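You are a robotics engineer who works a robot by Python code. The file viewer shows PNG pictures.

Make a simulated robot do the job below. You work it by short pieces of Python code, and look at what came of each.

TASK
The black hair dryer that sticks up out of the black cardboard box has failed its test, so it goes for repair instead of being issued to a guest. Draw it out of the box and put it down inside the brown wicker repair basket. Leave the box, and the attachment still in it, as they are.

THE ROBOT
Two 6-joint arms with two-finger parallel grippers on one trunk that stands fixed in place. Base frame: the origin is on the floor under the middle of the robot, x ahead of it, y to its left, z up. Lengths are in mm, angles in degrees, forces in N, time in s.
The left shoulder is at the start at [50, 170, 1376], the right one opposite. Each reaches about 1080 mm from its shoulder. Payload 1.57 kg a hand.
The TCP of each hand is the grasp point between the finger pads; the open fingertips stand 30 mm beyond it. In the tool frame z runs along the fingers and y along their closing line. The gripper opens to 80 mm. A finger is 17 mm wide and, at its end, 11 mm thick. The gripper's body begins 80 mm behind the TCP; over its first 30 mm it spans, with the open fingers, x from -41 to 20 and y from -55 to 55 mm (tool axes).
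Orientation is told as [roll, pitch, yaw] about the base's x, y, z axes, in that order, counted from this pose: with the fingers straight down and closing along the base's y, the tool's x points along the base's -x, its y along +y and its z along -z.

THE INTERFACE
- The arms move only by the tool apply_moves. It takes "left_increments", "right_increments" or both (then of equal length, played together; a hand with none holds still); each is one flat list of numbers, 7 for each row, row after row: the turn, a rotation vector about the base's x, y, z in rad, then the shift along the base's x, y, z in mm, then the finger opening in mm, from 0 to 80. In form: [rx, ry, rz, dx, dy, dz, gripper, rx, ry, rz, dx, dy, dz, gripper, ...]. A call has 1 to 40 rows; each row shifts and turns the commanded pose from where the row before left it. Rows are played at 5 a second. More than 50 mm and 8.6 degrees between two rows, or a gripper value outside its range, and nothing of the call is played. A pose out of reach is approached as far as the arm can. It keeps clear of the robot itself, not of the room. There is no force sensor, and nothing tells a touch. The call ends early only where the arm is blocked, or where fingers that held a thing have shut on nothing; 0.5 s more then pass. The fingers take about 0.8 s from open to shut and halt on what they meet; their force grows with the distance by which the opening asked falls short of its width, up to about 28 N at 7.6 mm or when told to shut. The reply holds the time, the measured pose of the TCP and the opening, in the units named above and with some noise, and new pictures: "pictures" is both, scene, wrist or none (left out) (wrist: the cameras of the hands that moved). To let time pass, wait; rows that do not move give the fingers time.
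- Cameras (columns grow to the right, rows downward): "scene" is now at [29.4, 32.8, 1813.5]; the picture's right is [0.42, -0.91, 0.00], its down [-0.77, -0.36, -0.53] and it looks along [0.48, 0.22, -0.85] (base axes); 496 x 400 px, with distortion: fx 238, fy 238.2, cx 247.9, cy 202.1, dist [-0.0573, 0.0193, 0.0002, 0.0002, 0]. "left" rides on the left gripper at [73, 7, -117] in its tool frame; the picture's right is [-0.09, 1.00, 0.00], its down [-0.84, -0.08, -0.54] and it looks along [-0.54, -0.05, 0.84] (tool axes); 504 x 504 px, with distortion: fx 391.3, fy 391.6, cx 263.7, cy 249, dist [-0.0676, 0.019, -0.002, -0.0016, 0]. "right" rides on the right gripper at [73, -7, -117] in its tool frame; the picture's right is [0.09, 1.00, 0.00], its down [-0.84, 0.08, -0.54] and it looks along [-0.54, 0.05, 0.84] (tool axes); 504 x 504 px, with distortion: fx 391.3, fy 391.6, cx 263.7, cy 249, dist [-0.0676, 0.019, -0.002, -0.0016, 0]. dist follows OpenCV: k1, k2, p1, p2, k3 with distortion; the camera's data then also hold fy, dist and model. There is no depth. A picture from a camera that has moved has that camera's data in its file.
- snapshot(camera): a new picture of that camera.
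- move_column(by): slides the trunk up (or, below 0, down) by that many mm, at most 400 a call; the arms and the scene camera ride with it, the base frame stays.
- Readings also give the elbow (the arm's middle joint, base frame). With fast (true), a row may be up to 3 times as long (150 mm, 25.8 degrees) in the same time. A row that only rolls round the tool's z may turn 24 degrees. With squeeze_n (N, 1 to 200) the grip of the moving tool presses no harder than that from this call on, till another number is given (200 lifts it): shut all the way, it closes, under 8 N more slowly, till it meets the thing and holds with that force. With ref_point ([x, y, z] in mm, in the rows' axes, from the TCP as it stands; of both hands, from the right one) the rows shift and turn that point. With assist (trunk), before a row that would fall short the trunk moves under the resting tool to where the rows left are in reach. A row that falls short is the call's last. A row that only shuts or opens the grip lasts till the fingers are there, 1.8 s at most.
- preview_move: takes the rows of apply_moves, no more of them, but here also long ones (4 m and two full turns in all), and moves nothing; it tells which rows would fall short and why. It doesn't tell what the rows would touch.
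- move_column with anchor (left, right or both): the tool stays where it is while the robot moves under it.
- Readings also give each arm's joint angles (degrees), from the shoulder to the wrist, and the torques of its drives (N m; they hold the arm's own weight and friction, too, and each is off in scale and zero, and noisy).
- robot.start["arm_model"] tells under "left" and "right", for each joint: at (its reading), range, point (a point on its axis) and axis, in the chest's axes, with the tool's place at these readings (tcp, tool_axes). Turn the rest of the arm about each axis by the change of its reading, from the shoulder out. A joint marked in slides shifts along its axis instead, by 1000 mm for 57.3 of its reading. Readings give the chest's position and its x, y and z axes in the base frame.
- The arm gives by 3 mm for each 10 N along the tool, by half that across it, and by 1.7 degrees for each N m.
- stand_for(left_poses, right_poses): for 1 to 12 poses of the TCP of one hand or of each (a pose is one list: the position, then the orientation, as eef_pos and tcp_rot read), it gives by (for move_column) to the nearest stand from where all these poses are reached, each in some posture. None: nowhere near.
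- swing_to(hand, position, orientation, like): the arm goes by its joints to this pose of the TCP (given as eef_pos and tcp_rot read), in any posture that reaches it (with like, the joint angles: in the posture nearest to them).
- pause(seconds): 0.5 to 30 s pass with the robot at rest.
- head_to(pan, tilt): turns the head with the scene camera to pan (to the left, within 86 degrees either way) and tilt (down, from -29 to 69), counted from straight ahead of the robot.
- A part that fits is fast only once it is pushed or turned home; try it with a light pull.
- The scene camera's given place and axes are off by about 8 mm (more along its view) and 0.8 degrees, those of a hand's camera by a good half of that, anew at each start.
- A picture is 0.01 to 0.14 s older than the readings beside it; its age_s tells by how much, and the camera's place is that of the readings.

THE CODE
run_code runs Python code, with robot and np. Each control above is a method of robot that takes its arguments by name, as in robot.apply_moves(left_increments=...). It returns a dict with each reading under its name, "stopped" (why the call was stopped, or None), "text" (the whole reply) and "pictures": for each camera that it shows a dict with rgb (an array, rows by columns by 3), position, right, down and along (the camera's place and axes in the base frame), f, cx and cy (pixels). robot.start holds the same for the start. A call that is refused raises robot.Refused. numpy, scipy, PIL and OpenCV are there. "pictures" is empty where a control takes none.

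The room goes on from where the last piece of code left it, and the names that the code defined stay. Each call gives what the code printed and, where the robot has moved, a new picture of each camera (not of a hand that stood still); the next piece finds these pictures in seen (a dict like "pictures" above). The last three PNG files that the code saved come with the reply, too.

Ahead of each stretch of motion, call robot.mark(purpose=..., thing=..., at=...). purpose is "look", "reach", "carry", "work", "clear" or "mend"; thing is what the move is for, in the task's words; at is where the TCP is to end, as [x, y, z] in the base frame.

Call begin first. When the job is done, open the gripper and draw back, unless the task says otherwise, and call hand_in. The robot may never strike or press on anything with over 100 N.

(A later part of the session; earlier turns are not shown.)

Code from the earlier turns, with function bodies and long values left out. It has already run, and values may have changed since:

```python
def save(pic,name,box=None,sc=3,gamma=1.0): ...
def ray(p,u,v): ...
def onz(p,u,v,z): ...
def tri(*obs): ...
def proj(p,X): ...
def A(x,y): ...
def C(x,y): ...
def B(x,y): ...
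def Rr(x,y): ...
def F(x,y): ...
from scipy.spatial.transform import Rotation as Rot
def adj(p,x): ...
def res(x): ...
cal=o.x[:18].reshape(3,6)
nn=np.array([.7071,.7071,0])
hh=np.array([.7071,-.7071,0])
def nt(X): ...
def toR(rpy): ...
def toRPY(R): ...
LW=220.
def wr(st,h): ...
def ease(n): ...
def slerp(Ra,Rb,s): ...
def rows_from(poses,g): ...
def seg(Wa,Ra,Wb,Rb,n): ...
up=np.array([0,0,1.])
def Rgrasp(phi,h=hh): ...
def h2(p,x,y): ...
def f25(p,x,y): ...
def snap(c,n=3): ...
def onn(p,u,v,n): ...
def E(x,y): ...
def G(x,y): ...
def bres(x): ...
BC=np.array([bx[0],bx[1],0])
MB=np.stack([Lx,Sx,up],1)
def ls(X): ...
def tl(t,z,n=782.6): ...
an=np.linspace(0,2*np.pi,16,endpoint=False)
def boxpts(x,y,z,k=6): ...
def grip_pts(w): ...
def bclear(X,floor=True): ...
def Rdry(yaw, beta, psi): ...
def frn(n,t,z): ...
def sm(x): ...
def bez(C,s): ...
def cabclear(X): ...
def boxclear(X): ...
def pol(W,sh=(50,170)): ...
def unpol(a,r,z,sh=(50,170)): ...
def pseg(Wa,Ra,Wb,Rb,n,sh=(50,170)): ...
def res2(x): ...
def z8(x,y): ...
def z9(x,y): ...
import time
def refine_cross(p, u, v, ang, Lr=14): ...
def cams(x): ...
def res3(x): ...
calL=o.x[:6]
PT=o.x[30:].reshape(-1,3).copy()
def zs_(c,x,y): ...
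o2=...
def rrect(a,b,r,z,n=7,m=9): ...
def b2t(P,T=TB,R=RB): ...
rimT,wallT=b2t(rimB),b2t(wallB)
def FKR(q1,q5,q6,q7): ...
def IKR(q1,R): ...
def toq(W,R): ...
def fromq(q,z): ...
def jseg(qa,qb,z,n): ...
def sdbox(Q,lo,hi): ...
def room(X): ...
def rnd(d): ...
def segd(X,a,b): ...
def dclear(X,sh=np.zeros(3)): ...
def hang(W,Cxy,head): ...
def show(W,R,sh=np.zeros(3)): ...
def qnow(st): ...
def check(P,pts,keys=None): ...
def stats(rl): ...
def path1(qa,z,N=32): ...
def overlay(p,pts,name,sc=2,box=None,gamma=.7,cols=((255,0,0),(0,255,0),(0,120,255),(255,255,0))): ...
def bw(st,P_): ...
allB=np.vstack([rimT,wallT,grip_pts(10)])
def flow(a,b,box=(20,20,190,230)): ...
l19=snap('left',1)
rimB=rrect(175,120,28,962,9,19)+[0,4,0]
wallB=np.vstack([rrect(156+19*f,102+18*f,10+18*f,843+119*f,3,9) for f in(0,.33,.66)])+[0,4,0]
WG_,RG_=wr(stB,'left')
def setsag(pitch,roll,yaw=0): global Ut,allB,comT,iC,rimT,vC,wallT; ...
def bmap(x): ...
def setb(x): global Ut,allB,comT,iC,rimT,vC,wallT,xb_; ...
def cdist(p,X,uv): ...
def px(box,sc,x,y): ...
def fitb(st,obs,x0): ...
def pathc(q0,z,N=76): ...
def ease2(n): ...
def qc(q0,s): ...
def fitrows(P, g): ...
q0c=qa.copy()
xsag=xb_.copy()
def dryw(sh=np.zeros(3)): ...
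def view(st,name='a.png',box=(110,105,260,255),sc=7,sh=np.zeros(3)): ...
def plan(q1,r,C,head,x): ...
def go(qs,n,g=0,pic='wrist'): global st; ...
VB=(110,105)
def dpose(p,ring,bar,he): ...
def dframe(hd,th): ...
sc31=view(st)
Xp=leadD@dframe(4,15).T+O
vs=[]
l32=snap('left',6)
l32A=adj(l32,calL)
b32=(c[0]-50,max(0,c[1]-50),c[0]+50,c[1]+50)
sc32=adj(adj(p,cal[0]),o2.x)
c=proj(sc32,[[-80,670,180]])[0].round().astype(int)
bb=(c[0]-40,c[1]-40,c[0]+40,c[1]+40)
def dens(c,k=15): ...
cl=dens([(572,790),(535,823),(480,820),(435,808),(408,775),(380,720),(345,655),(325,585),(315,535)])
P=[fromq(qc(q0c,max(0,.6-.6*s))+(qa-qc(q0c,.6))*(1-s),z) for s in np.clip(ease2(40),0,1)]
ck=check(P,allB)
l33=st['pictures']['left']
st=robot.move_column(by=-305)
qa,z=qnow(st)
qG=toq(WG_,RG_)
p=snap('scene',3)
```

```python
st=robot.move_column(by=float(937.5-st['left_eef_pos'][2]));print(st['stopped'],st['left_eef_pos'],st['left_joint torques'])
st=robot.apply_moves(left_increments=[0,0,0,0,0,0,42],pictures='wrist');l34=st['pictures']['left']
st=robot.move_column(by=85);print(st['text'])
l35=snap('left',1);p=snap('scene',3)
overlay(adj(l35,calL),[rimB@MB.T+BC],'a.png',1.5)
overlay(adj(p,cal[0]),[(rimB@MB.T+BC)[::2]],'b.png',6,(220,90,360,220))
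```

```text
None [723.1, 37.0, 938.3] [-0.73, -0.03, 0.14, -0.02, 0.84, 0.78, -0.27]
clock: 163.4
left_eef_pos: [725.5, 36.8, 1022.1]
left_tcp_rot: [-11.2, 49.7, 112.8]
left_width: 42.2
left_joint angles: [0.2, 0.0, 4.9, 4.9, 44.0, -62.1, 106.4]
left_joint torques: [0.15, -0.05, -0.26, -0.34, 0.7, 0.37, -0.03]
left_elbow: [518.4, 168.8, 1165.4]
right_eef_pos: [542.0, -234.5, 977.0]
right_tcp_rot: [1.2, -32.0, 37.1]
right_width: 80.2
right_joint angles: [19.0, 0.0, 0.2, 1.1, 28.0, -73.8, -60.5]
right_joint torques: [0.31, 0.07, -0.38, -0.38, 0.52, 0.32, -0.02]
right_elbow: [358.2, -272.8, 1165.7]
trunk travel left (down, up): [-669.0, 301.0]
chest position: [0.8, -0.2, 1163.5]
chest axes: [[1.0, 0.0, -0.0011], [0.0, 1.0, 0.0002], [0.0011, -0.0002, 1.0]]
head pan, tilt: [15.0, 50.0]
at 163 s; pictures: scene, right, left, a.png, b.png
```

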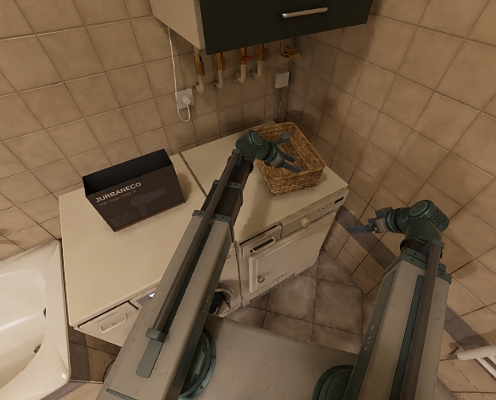

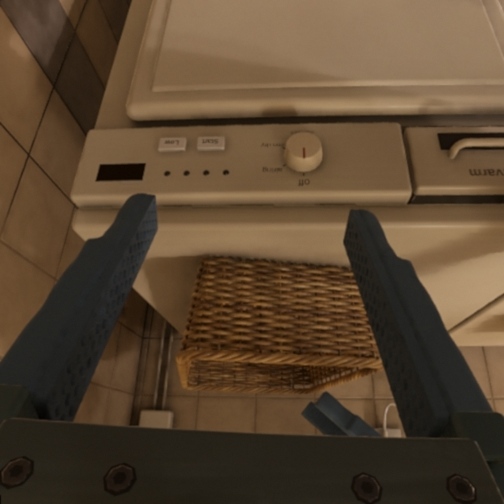

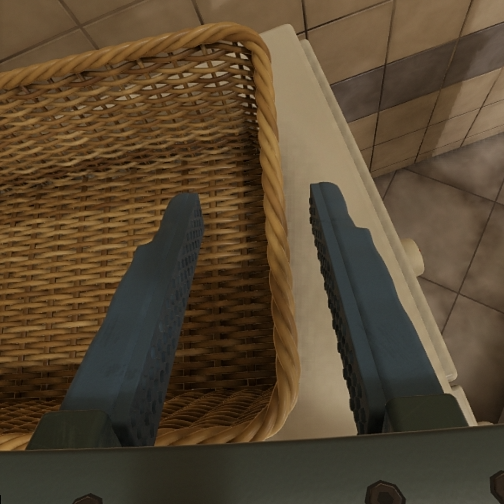

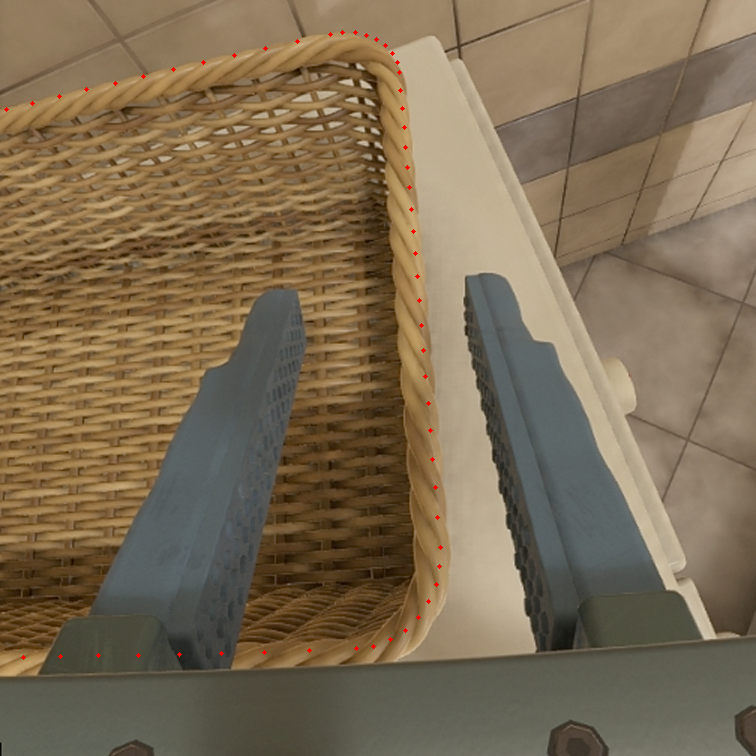

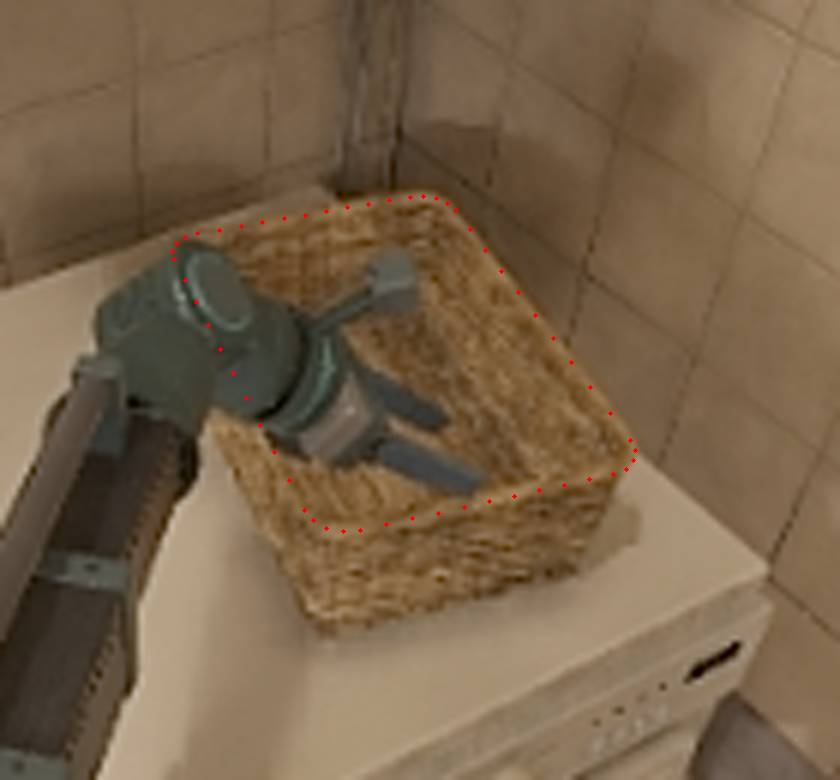

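```python
qa,z=qnow(st);qL=np.array([105,440,-8,-90,-85.])
P=[]
for s in ease(32):
    q=qa+(qL-qa)*s;k=1-np.clip((.45-s)/.45,0,1)**2
    q[1]=qa[1]+(420-qa[1])*k+(qL[1]-420)*s**4;q[3]=qa[3]+(qL[3]-qa[3])*k;P.append(fromq(q,z))
ck=check(P,grip_pts(80));cb=min(bclear(grip_pts(60)@R.T+W+LW*R[:,2],False).min() for W,R in P)
print(ck,cb,check([fromq(qL,zz) for zz in range(500,1150,50)],grip_pts(80)));assert min(ck.values())>40 and cb>15
robot.mark(purpose='mend',thing='black hair dryer',at=[-65,680,275])
st=robot.apply_moves(left_increments=fitrows(P,np.linspace(42,80,32)));print(st['stopped'],qnow(st))
st=robot.head_to(pan=85,tilt=55)
st=robot.move_column(by=-400);l36=snap('left',5);l36A=adj(l36,calL);save(l36,'a.png',None,2,.7)
st=robot.move_column(by=-170);l37=snap('left',5);l37A=adj(l37,calL);save(l37,'b.png',None,2,.7);print(st['text']);st37=st
```

```text
{'tub': 413, 'mach': 63, 'box': 84, 'cab': 170, 'base': 370, 'floor': 906} 23.532195534132384 {'tub': 55, 'mach': 49, 'box': 383, 'cab': 737, 'base': 244, 'floor': 251}
dz ok -3.0 0.0
None (array([ 34.8, 431.5,  27. , -88.1,  43.7]), np.float64(1162.0820830508037))
clock: 172.6
left_eef_pos: [469.1, 338.7, 874.2]
left_tcp_rot: [-15.5, 19.0, 77.4]
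left_width: 53.1
left_joint angles: [33.4, 0.0, 1.5, 1.5, 24.3, -92.4, 47.0]
left_joint torques: [1.46, -0.05, -7.27, -6.99, -3.8, 0.56, -0.39]
left_elbow: [343.4, 362.2, 1073.4]
right_eef_pos: [542.1, -236.3, 884.4]
right_tcp_rot: [1.1, -31.0, 36.9]
right_width: 80.2
right_joint angles: [18.6, 0.0, 0.3, 1.2, 26.9, -74.1, -59.8]
right_joint torques: [0.18, 0.08, -0.07, 0.02, 0.46, 0.25, 0.0]
right_elbow: [360.0, -272.6, 1072.6]
trunk travel left (down, up): [-579.0, 391.0]
chest position: [-1.8, -1.2, 1072.4]
chest axes: [[1.0, -0.0001, 0.0009], [0.0001, 1.0, 0.0015], [-0.0009, -0.0015, 1.0]]
head pan, tilt: [85.0, 55.0]
stopped: the arm was blocked; the commanded pose is now the measured one
at 173 s; pictures: scene, right, left, a.png, b.png
```

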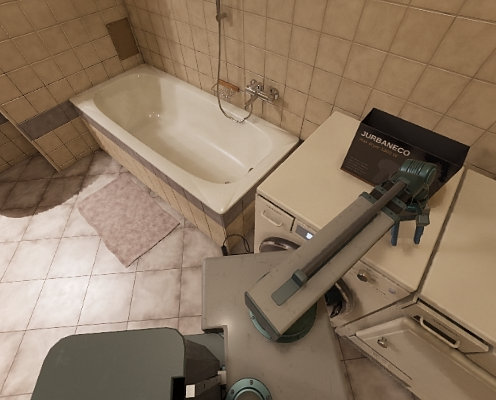

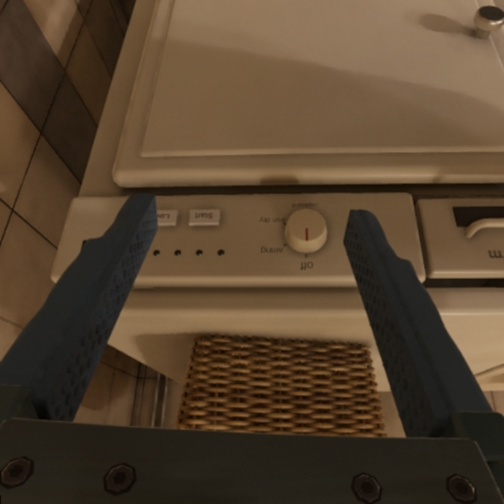

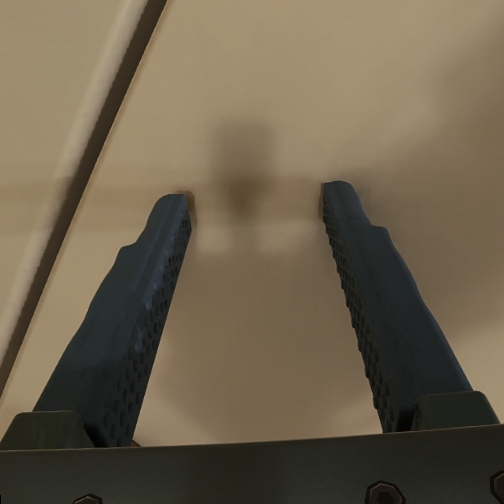

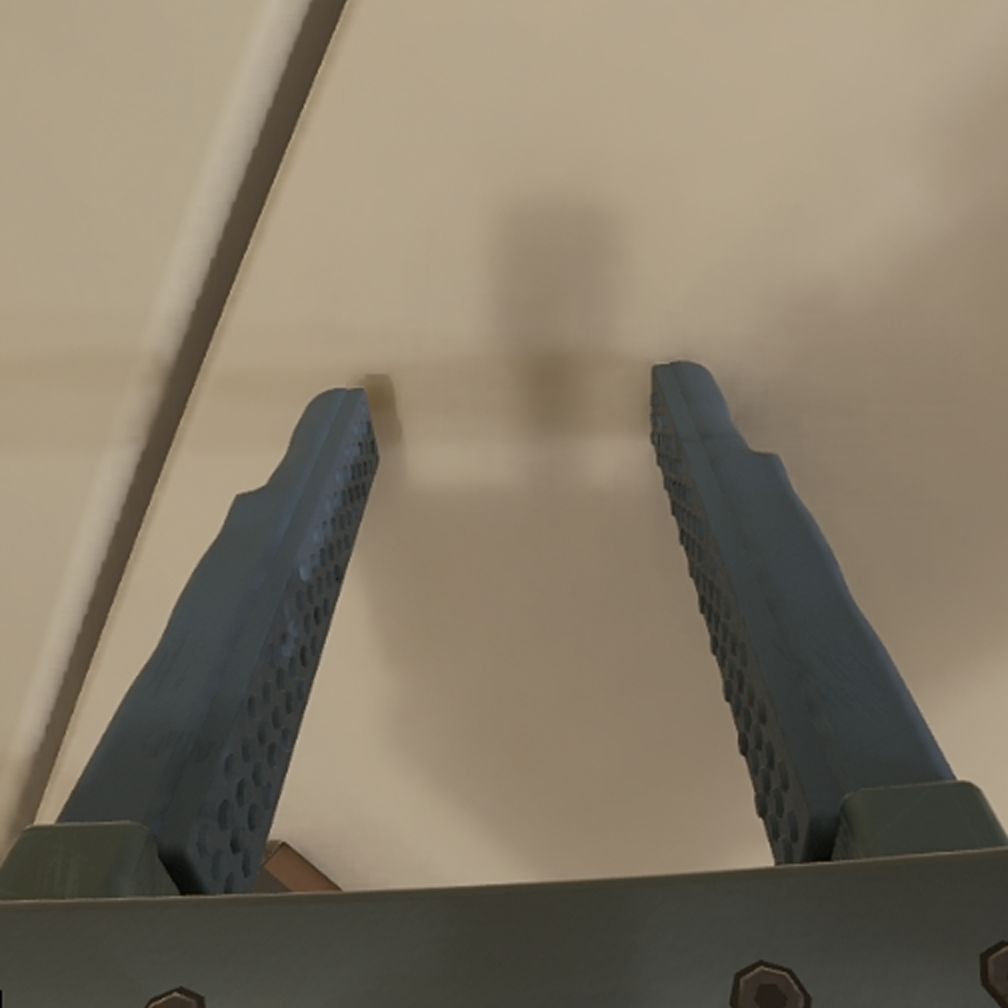

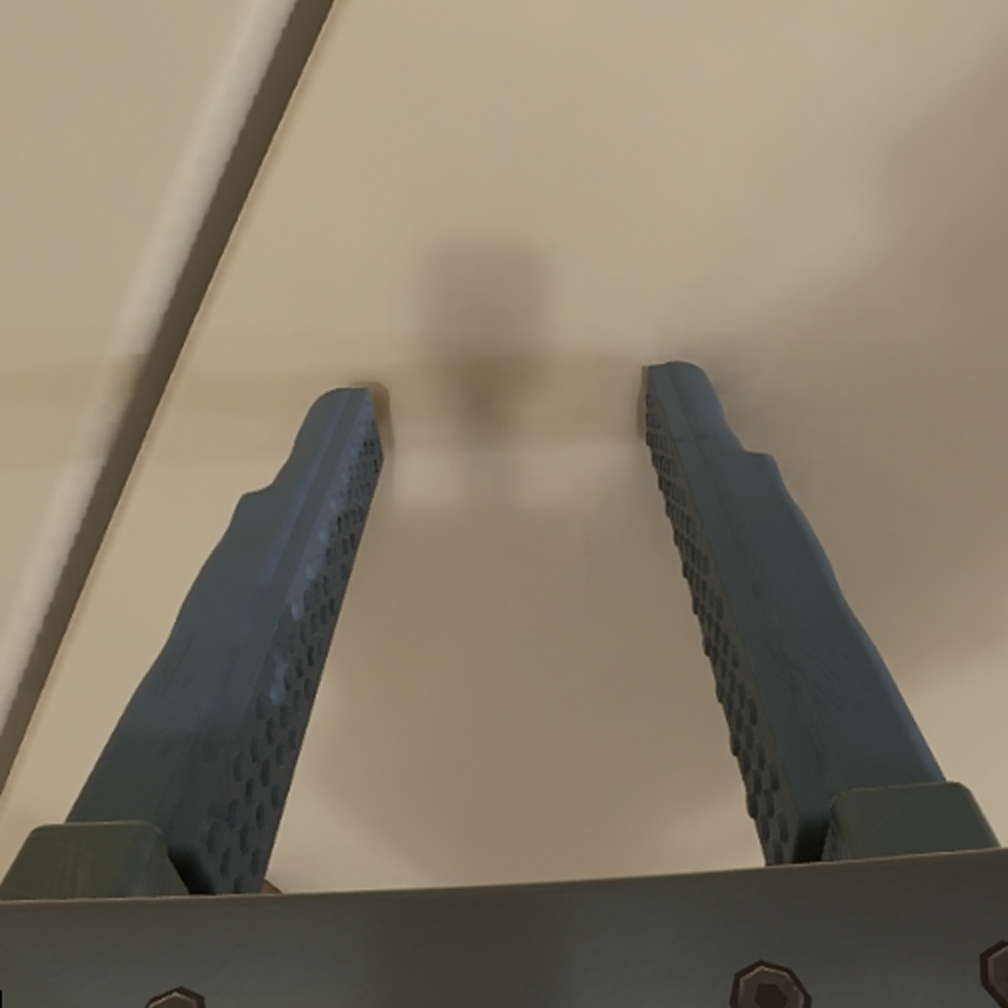

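```python
robot.mark(purpose='mend',thing='left hand, off the washer top',at=[469,339,974])
st=robot.move_column(by=100);print(st['text'],qnow(st))
p=snap('scene',3);pB=adj(adj(p,cal[0]),o2.x)
overlay(pB,[[frn(n,t,z) for n in(727,834) for t in(-194,99) for z in(843,1058)]],'a.png',3,(200,60,496,360))
```

```text
clock: 174.3
left_eef_pos: [470.1, 339.5, 973.1]
left_tcp_rot: [-16.8, 18.5, 77.1]
left_width: 52.2
left_joint angles: [33.7, 0.0, 1.4, 1.3, 24.7, -91.3, 46.3]
left_joint torques: [0.35, -0.05, 0.23, 0.13, 0.52, -0.12, -0.03]
left_elbow: [337.5, 360.0, 1177.1]
right_eef_pos: [542.9, -234.3, 984.7]
right_tcp_rot: [1.1, -31.0, 36.9]
right_width: 80.2
right_joint angles: [18.6, 0.0, 0.3, 1.2, 27.0, -74.0, -59.8]
right_joint torques: [-0.01, 0.08, 0.03, -0.38, 0.54, 0.3, -0.03]
right_elbow: [358.1, -274.5, 1173.9]
trunk travel left (down, up): [-679.0, 291.0]
chest position: [1.6, 0.2, 1173.6]
chest axes: [[1.0, 0.0, -0.0008], [0.0, 1.0, -0.0002], [0.0008, 0.0002, 1.0]]
head pan, tilt: [85.0, 55.0] (array([ 33.7, 448.4,  24.8, -91.3,  46.4]), np.float64(1172.8267195219498))
at 174 s; pictures: scene, right, left, a.png
```

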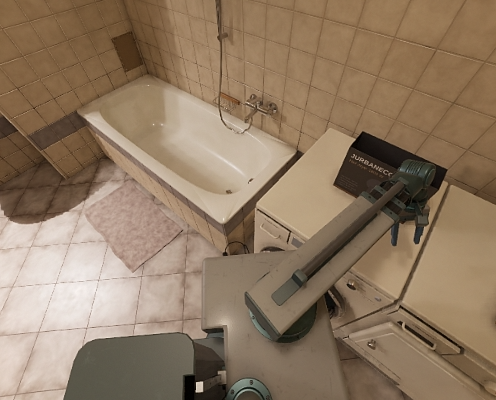

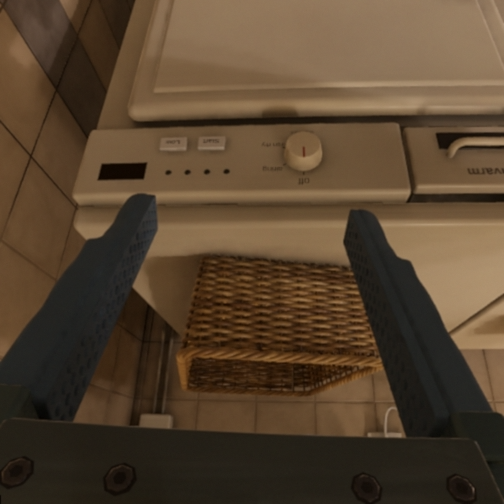

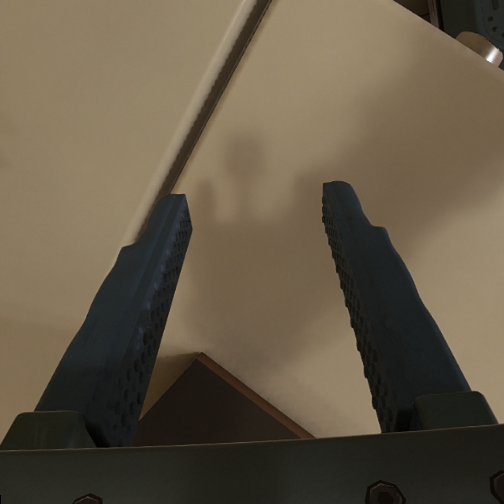

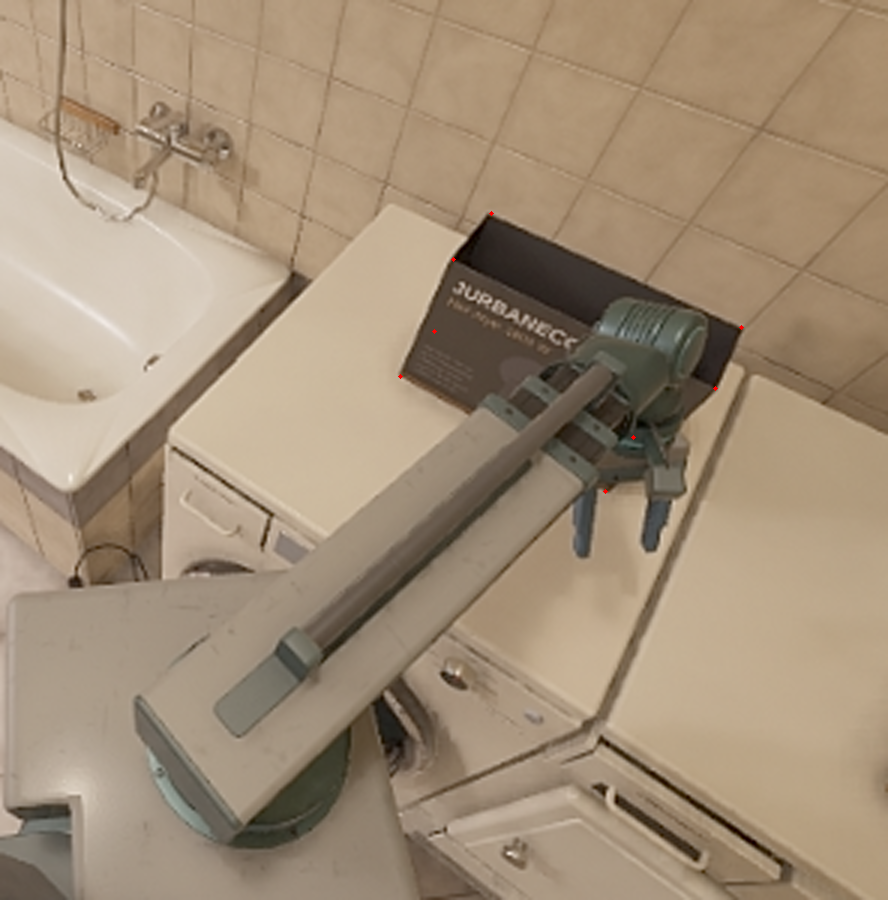

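```python
import re
def fitrows(P,g):
    n=len(P)-1;dzs=np.arange(-8,8.1,1.);ok=np.ones((len(dzs),n),bool)
    mk=lambda d:rows_from([P[0]]+[(W+up*e,R) for (W,R),e in zip(P[1:],d)],g)
    for i,dz in enumerate(dzs):
        t=robot.preview_move(left_increments=mk([dz]*n))['text']
        if 'every row' not in t:
            for k in re.search(r'short: row ([\d, ]+)',t).group(1).split(','): ok[i,int(k)-1]=False
    assert (ok.sum(0)>=4).all(),ok.sum(0)
    c=(ok*dzs[:,None]).sum(0)/ok.sum(0)
    if n>4: c=np.polyval(np.polyfit(np.arange(n),c,3),np.arange(n))
    rl=mk(c);t=robot.preview_move(left_increments=rl)['text'];assert 'every row' in t,t
    print('dz',c[[0,n//2,-1]]);return rl
def play(P,g,pic='wrist',**kw):
    global st
    st=robot.apply_moves(left_increments=fitrows(P,g),pictures=pic,**kw)
    W,R=wr(st,'left');e=np.linalg.norm(W-P[-1][0]);a=np.degrees(Rot.from_matrix(R@P[-1][1].T).magnitude())
    print(qnow(st)[0],'err',round(e,1),round(a,1),'w',st['left_width'],st['left_joint torques'])
    assert not st['stopped'] and e<10 and a<2.5,st['text']
def go(qs,n,g=0,pic='wrist'):
    qa,z=qnow(st);Q=np.vstack([qa]+list(qs));d=np.r_[0,np.cumsum(np.linalg.norm(np.diff(Q,axis=0)*[8,1,6,6,3],axis=1))];d/=d[-1]
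    play([fromq(np.array([np.interp(s,d,Q[:,k]) for k in range(5)]),z) for s in ease(n)],g,pic)
def col(by,margin=20,pts=None):
    global st
    W,R=wr(st,'left');ck=check([(W+up*by*s,R) for s in np.linspace(0,1,12)],grip_pts(st['left_width']) if pts is None else pts)
    assert min(ck.values())>=margin,ck
    st=robot.move_column(by=float(by));print('col',st['left_eef_pos'],st['left_width'],st['left_joint torques'],st['trunk travel left (down, up)']);assert not st['stopped'],st['text']
qa,z=qnow(st);P=jseg(qa,qL,z,22);ck=check(P,grip_pts(80));print(ck,stats(rows_from(P,80)));assert min(ck.values())>40
robot.mark(purpose='mend',thing='black hair dryer',at=[-65,680,275])
play(P,np.linspace(55,80,22))
col(-400);l36=snap('left',5);l36A=adj(l36,calL);save(l36,'a.png',None,2,.7)
col(-180);l37=snap('left',5);l37A=adj(l37,calL);save(l37,'b.png',None,2,.7);st37=st
```

```text
{'tub': 424, 'mach': 75, 'box': 63, 'cab': 262, 'base': 370, 'floor': 918} (np.float64(40.6), np.float64(4.2))
dz [-0.3  0.   0. ]
[ 57.6 447.7  13.3 -90.9   2.2] err 356.9 43.3 w 65.1 [-0.51, -0.05, 0.11, -0.28, 0.17, -0.02, 0.05]
Traceback (most recent call last):
  File "code63", line 31, in <module>
    play(P,np.linspace(55,80,22))
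    ~~~~^^^^^^^^^^^^^^^^^^^^^^^^^
  File "code63", line 20, in play
    assert not st['stopped'] and e<10 and a<2.5,st['text']
           ^^^^^^^^^^^^^^^^^^^^^^^^^^^^^^^^^^^^
AssertionError: clock: 176.6
left_eef_pos: [330.9, 517.8, 959.5]
left_tcp_rot: [-13.3, 1.4, 59.5]
left_width: 65.1
left_joint angles: [57.7, 0.0, 1.4, 1.3, 13.4, -90.9, 2.1]
left_joint torques: [-0.51, -0.05, 0.11, -0.28, 0.17, -0.02, 0.05]
left_elbow: [237.6, 459.9, 1174.6]
left hand out of reach, approached as far as the arm can: row 9 (row 9: the arm can't take that pose from this posture; short by 29.0 mm and 3.0 degrees)
right_eef_pos: [542.8, -234.4, 985.0]
right_tcp_rot: [1.1, -30.9, 37.1]
right_width: 80.2
right_joint angles: [18.7, 0.0, 0.3, 1.2, 27.1, -74.0, -59.9]
right_joint torques: [0.24, 0.08, -0.25, -0.32, 0.46, 0.24, -0.01]
right_elbow: [358.1, -274.5, 1173.9]
left joints allow a turn about the tool's z of: [170.0, -170.0]
trunk travel left (down, up): [-679.0, 291.0]
chest position: [1.3, 0.5, 1173.6]
chest axes: [[1.0, 0.0, -0.0006], [0.0, 1.0, -0.0004], [0.0006, 0.0004, 1.0]]
head pan, tilt: [85.0, 55.0]
at 177 s; pictures: scene, left
```

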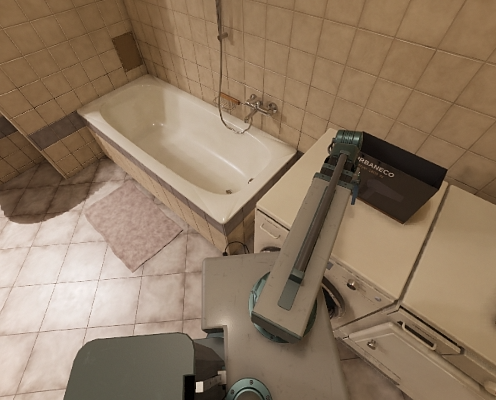

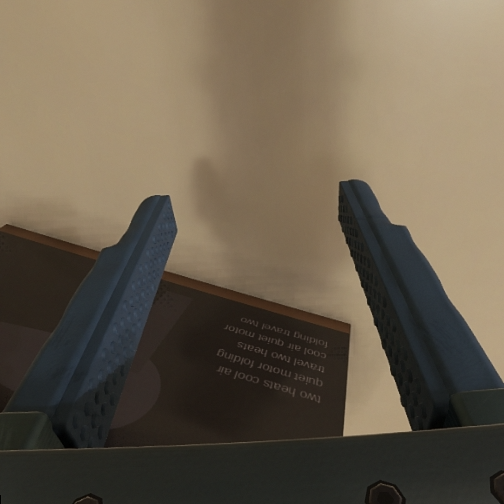

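```python
qa,z=qnow(st);P=jseg(qa,qL,z,24);ck=check(P,grip_pts(80));print(ck,stats(rows_from(P,80)));assert min(ck.values())>40
play(P,np.linspace(66,80,24))
col(-400);l36=snap('left',5);l36A=adj(l36,calL);save(l36,'a.png',None,2,.7)
col(-180);l37=snap('left',5);l37A=adj(l37,calL);save(l37,'b.png',None,2,.7);st37=st
```

```text
{'tub': 425, 'mach': 75, 'box': 74, 'cab': 427, 'base': 370, 'floor': 918} (np.float64(24.7), np.float64(2.5))
Traceback (most recent call last):
  File "code64", line 3, in <module>
    play(P,np.linspace(66,80,24))
    ~~~~^^^^^^^^^^^^^^^^^^^^^^^^^
  File "code63", line 17, in play
    st=robot.apply_moves(left_increments=fitrows(P,g),pictures=pic,**kw)
                                         ~~~~~~~^^^^^
  File "code63", line 13, in fitrows
    rl=mk(c);t=robot.preview_move(left_increments=rl)['text'];assert 'every row' in t,t
                                                                     ^^^^^^^^^^^^^^^^
AssertionError: left hand would fall short: row 4 (row 4: the arm can't take that pose from this posture; short by 8.0 mm and 1.0 degrees; no clear posture reaches the last pose from here; with assist the robot looks for a place from which the rows are in reach)
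at 177 s; pictures: scene
```

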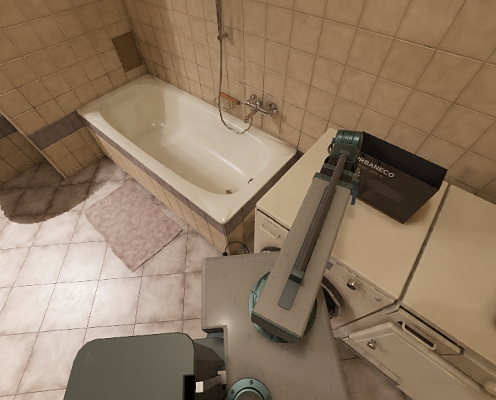

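```python
def fails(rl):
    t=robot.preview_move(left_increments=rl)['text']
    return [] if 'every row' in t else [int(k) for k in re.search(r'short: row ([\d, ]+)',t).group(1).split(',')]
mk=lambda d:rows_from([P[0]]+[(W+up*e,R) for (W,R),e in zip(P[1:],d)],80)
for dz in np.arange(-4,4.1,.5): print(dz,fails(mk([dz]*24)),fails(mk([dz]*24)))
```

```text
-4.0 [1, 14] [1, 14]
-3.5 [] []
-3.0 [] []
-2.5 [] []
-2.0 [16] [16]
-1.5 [14] [14]
-1.0 [13] [13]
-0.5 [12] [12]
0.0 [8, 16] [8, 16]
0.5 [4, 16] [4, 16]
1.0 [2, 14] [2, 14]
1.5 [1, 13] [1, 13]
2.0 [1, 13] [1, 13]
2.5 [1, 13] [1, 13]
3.0 [1, 13] [1, 13]
3.5 [1, 13] [1, 13]
4.0 [1, 13] [1, 13]
at 177 s; pictures: scene
```

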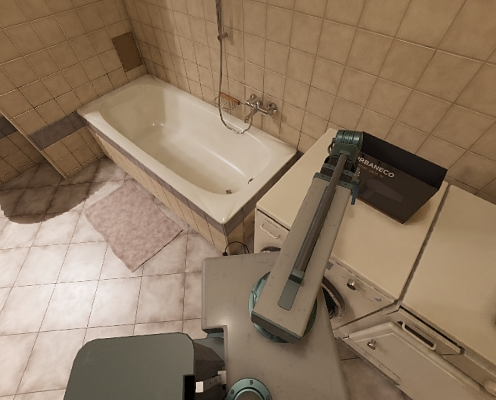

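```python
def fitrows(P,g,step=2):
    n=len(P)-1;g=np.broadcast_to(g,n)
    mk=lambda d:rows_from([P[0]]+[(W+up*e,R) for (W,R),e in zip(P[1:],d)],g[:len(d)])
    ks=sorted(set([0]+list(range(n-1,0,-step))));d=[];wid=[]
    for k in ks:
        c0=d[-1] if d else 0.
        ext=lambda v:d+list(np.linspace(c0,v,k-len(d)+2)[1:])
        good=lambda v:not fails(mk(ext(v)))
        seed=next((c0+e for e in sorted(np.arange(-6,6.1,.5),key=abs) if good(c0+e)),None)
        assert seed is not None,(k,robot.preview_move(left_increments=mk(ext(c0)))['text'])
        ed=[]
        for s in(-1,1):
            a,b=seed,seed+s*9
            for _ in range(6):
                m=(a+b)/2
                if good(m):a=m
                else:b=m
            ed.append(a)
        d=ext(np.mean(ed));wid.append(ed[1]-ed[0])
    rl=mk(d);assert not fails(rl)
    print('dz',np.array(d)[[0,n//2,-1]],'min window',round(min(wid),1));return rl
t0=time.time()
play(P,np.linspace(66,80,24));print(time.time()-t0)
col(-400);l36=snap('left',5);l36A=adj(l36,calL);save(l36,'a.png',None,2,.7)
col(-180);l37=snap('left',5);l37A=adj(l37,calL);save(l37,'b.png',None,2,.7);st37=st
```

```text
dz [-1.2 -4.2 -4. ] min window 4.8
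[105.4 441.7  -7.9 -90.  -85.3] err 3.5 0.1 w 79.9 [-0.39, -0.04, 0.33, 0.16, -0.14, 0.01, 0.03]
74.97699761390686
col [-95.0, 585.9, 556.3] 79.9 [-0.46, -0.03, -0.07, -0.1, -0.14, 0.01, 0.02] [-279.0, 691.0]
col [-94.6, 586.9, 374.7] 79.9 [-0.11, -0.06, 0.27, -0.25, -0.13, 0.02, 0.0] [-99.0, 871.0]
at 190 s; pictures: scene, right, left, a.png, b.png
```

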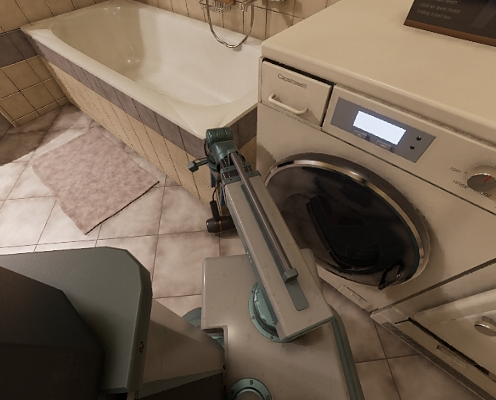

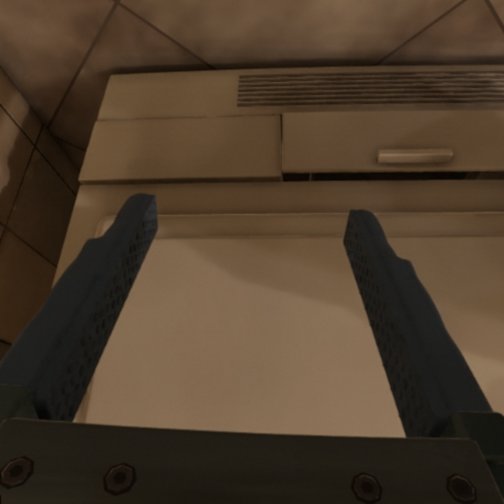

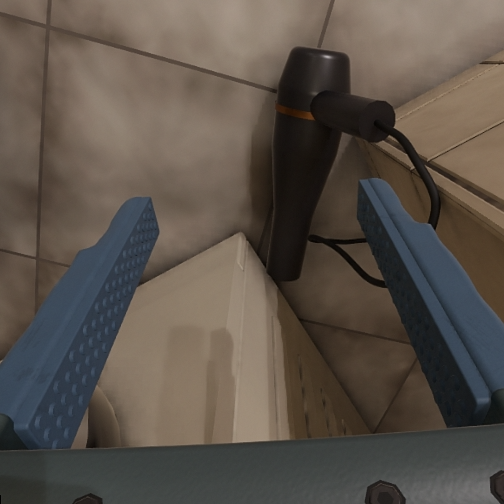

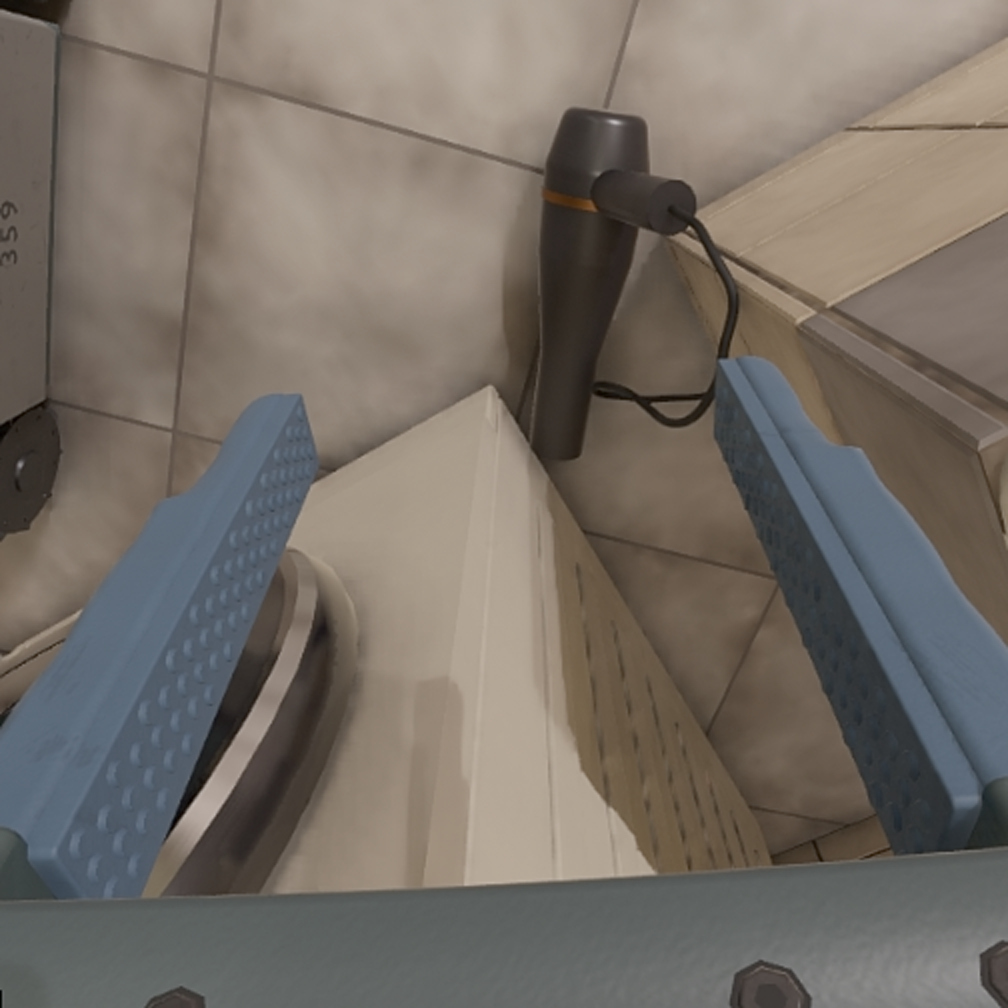

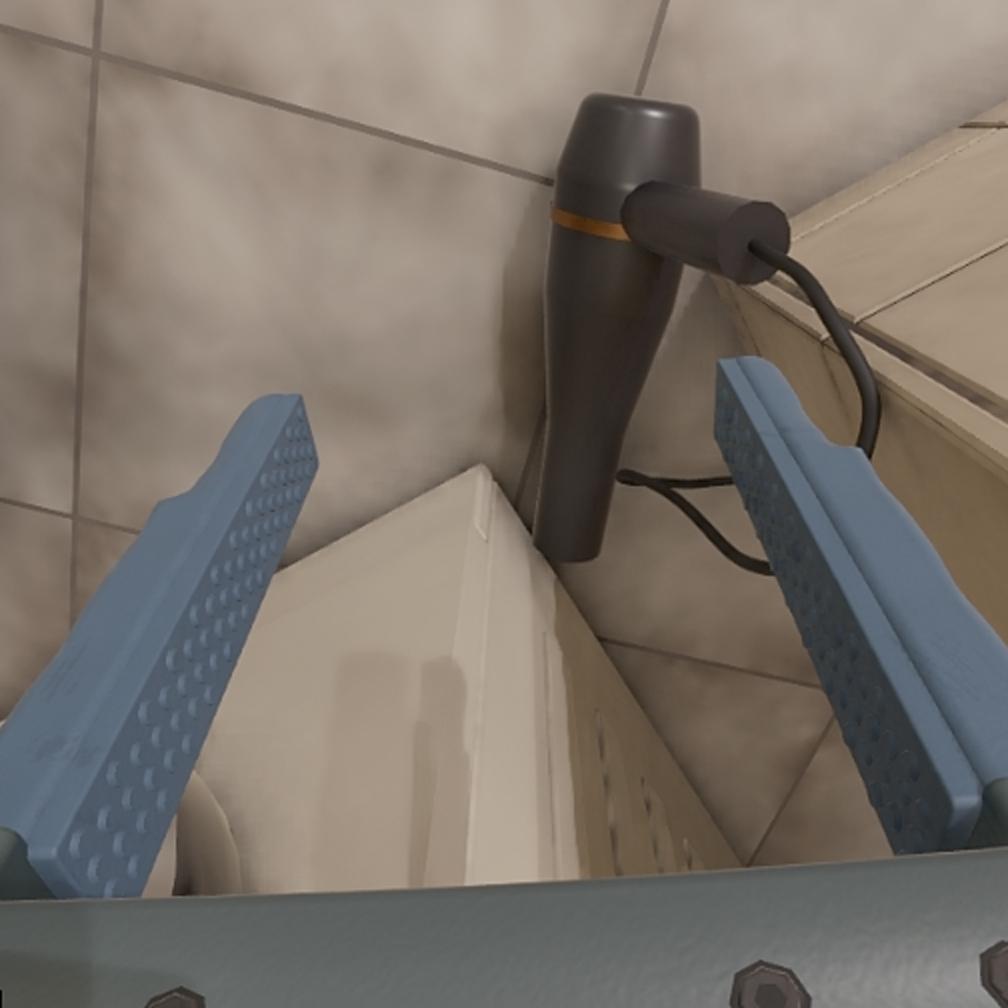

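```python
c36=dens([(672,210),(695,225),(712,252),(728,282),(733,305),(728,330),(722,355),(712,392),(700,412)])
c37=[(790,266),(815,295),(840,335),(862,375),(872,410),(866,445)]
print('HE',tri(h2(l36A,672,208),h2(l37A,753,243)))
for q in c37:
    X,e=min([tri(h2(l37A,*q),h2(l36A,*p)) for p in c36],key=lambda c:c[1][0]);print(X,nt(X),e,(proj(vs[1],X)[0]-(192,209)+.5)*12)
for q in[(445,358),(480,345),(520,340),(560,342)]:
    X,e=min([tri((vs[1],*px((192,209),12,*q)),h2(l36A,*p)) for p in c36],key=lambda c:c[1][0]);print('s',X,nt(X),e)
for nm,(a,b) in dict(front=((738,259),(857,321)),end=((718,271),(825,341)),foot=((668,243),(708,272)),wash=((490,386),(481,463))).items():
    X,e=tri(h2(l36A,*a),h2(l37A,*b));print(nm,X,nt(X),e)
print('tub front foot',[nt(onz(*h2(l37A,*q),0)) for q in[(790,216),(1005,105)]],'end foot',[nt(onz(*h2(l37A,*q),0)) for q in[(722,300),(752,355)]],[nt(onz(*h2(l36A,*q),0)) for q in[(690,295),(715,345)]])
print('washer side foot',[nt(onz(*h2(l37A,*q),0)) for q in[(500,490),(598,638),(748,862)]])
def ont(p,u,v,t):
    o_,d=ray(p,u,v);return o_+d*(t-o_@hh)/(d@hh)
print('corner edge',[nt(ont(*h2(l36A,*q),-571)) for q in[(798,324),(975,445)]],[nt(onn(*h2(l36A,*q),424)) for q in[(828,307),(1005,415)]])
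```

```text
HE (array([-134.8,  674. ,  171.1]), [0.4, 0.4])
[-136.4  653.   278.9] [ 365.3 -558.2  278.9] [0.0, 0.0] [363.1 441.3]
[-127.5  681.   234.5] [ 391.4 -571.7  234.5] [0.0, 0.0] [387.4 424.8]
[-118.3  690.7  243.5] [ 404.7 -572.   243.5] [0.0, 0.0] [403.4 397.8]
[-108.9  699.7  251.5] [ 417.8 -571.8  251.5] [0.1, 0.1] [420.1 372.9]
[-101.5  701.3  264.3] [ 424.1 -567.7  264.3] [0.1, 0.1] [432.8 357.5]
[-90.1 704.1 265. ] [ 434.2 -561.6  265. ] [0.1, 0.1] [455.4 349.7]
s [-95.9 707.9 248.2] [ 432.7 -568.4  248.2] [0.1, 0.1]
s [-77.7 706.9 261.2] [ 444.9 -554.8  261.2] [0.0, 0.0]
s [-57.8 711.4 253.6] [ 462.2 -543.9  253.6] [0.1, 0.1]
s [-38.  715.1 239.9] [ 478.8 -532.5  239.9] [0.1, 0.1]
front [-118.8  717.8  194. ] [ 423.6 -591.6  194. ] [0.8, 0.8]
end [-108.5  708.2  195. ] [ 424.  -577.5  195. ] [0.4, 0.4]
foot [ -93.6  739.6 -127. ] [ 456.8 -589.2 -127. ] [0.2, 0.2]
wash [ 54.9 599.1   4.8] [ 462.4 -384.8    4.8] [0.1, 0.1]
tub front foot [array([ 419.6, -631.1,    0. ]), array([ 424.2, -768.5,    0. ])] end foot [array([ 445.4, -573.4,    0. ]), array([ 487.7, -575.9,    0. ])] [array([ 480.3, -574.5,    0. ]), array([ 530.9, -575.1,    0. ])]
washer side foot [array([ 488. , -384.4,    0. ]), array([ 632.9, -385.6,    0. ]), array([ 926.5, -389.1,    0. ])]
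corner edge [array([ 411.5, -571. ,  377.7]), array([ 410.8, -571. ,  509.6])] [array([ 424. , -592.3,  342.6]), array([ 424. , -590.5,  482.8])]
at 190 s; pictures: none, as the robot has not moved
```

```python
leadN=dens([(-135,673,178),(-127.5,681,232),(-118,691,245),(-103,700,256),(-90,705,260),(-78,707,260),(-58,711.5,254),(-38,714.5,242),(-15,715,220)],8)
def cyl(r,z0,z1,k=4): return np.array([[r*np.cos(a),r*np.sin(a),z] for z in np.linspace(z0,z1,k) for a in an])
def gparts(w):
    body=np.vstack([boxpts((-41,20),(-55,55),(-112,-80),7),cyl(42,-112,-175),cyl(45,-175,-255),boxpts((58,100),(-13,27),(-145,-108),4),boxpts((30,80),(-3,17),(-160,-135),4)])
    f=lambda s:np.vstack([boxpts((-8.5,8.5),(s*w/2,s*(w/2+11)),(5,30),4),boxpts((-10,10),(s*w/2,s*(w/2+16)),(-80,5),5)])
    return body,f(1),f(-1)
def tubd(X): return sdbox(np.stack([X@nn,X@hh,X[:,2]],1),(418,-2300,-9),(1100,-572,505)).min()
def washd(X): return sdbox(np.stack([X@nn,X@hh,X[:,2]],1),(448,-386,-9),(1060,780,843)).min()
def evalq(q,w,z=493.5):
    W,R=fromq(q,z);T=W+LW*R[:,2];b,fo,fi=[p@R.T+T for p in gparts(w)]
    tip=T+R@[0,w/2,30];arm=np.array([unpol(q[0],r,z) for r in np.linspace(300,q[1],12)])
    return dict(tip=tip,R=R,bt=tubd(b),bw=washd(b),ft=tubd(fo),arm=washd(arm)-48)
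from scipy.optimize import minimize
def solve(tipxy,w,hd,q0=(103,490,0,-85,-85),mb=8):
    def c(q):
        e=evalq(q,w);y=e['R'][:,1];h=np.degrees(np.arctan2(y[1],y[0]))
        return e['tip'][2]+.5*np.sum((e['tip'][:2]-tipxy)**2)+.01*(h-hd)**2+sum(max(0,m-e[k])**2 for k,m in(('bt',mb),('bw',15),('arm',15)))+max(0,q[0]-106)**2*50
    o=minimize(c,q0,method='Nelder-Mead',options=dict(maxfev=2500,xatol=.02,fatol=.002));e=evalq(o.x,w);y=e['R'][:,1]
    print(o.x,'tip',e['tip'],'hd',round(np.degrees(np.arctan2(y[1],y[0]))),{k:round(e[k]) for k in('bt','bw','ft','arm')});return o.x
sol={}
for w in(80,50,30):
    for hd in(100,125): sol[w,hd]=solve((-54,720),w,hd)
```

```text
[100.4 504.    0.  -86.5 -86.8] tip [-53.6 719.6 246.4] hd 104 {'bt': 8, 'bw': 51, 'ft': 8, 'arm': 22}
[ 99.4 512.8   0.  -88.1 -71.7] tip [-54.1 719.6 244.9] hd 118 {'bt': 8, 'bw': 54, 'ft': 7, 'arm': 15}
[100.8 486.1   0.  -78.8 -93. ] tip [-53.5 719.4 253.1] hd 98 {'bt': 8, 'bw': 51, 'ft': 11, 'arm': 25}
[ 99.4 498.7  -0.  -81.  -59.4] tip [-53.8 719.5 249.9] hd 130 {'bt': 8, 'bw': 56, 'ft': 12, 'arm': 15}
[100.9 479.6   0.  -74.9 -99.1] tip [-53.5 719.5 256. ] hd 91 {'bt': 8, 'bw': 49, 'ft': 12, 'arm': 25}
[ 99.8 487.8   0.  -76.3 -54. ] tip [-53.4 719.4 253.5] hd 137 {'bt': 8, 'bw': 49, 'ft': 15, 'arm': 17}
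at 190 s; pictures: none, as the robot has not moved
```

```python
qS=np.array([100.3,494,0,-87,-80.]);print({k:v for k,v in evalq(qS,80,592).items() if k!='R'})
go([qS],8,80)
l38=snap('left',5);l38A=adj(l38,calL)
e=evalq(qnow(st)[0],80)
overlay(l38A,[leadN[::4],[frn(418,-572,z) for z in range(0,501,25)],[e['tip']]],'a.png',2)
p=snap('scene',5);sc38=adj(adj(p,cal[0]),o2.x);save(p,'b.png',(170,90,310,240),7,.7)
```

```text
{'tip': array([-54.5, 706.4, 344.4]), 'bt': np.float64(16.721301786478875), 'bw': np.float64(42.587357388908345), 'ft': np.float64(16.337180124306087), 'arm': np.float64(21.48050783541447)}
dz [-0.2  0.3  0.3] min window 4.8
[100.1 494.1  -0.3 -86.9 -80.2] err 1.5 0.5 w 79.9 [0.18, -0.03, -0.45, -0.37, 0.04, 0.1, -0.02]
at 192 s; pictures: scene, left, a.png, b.png
```

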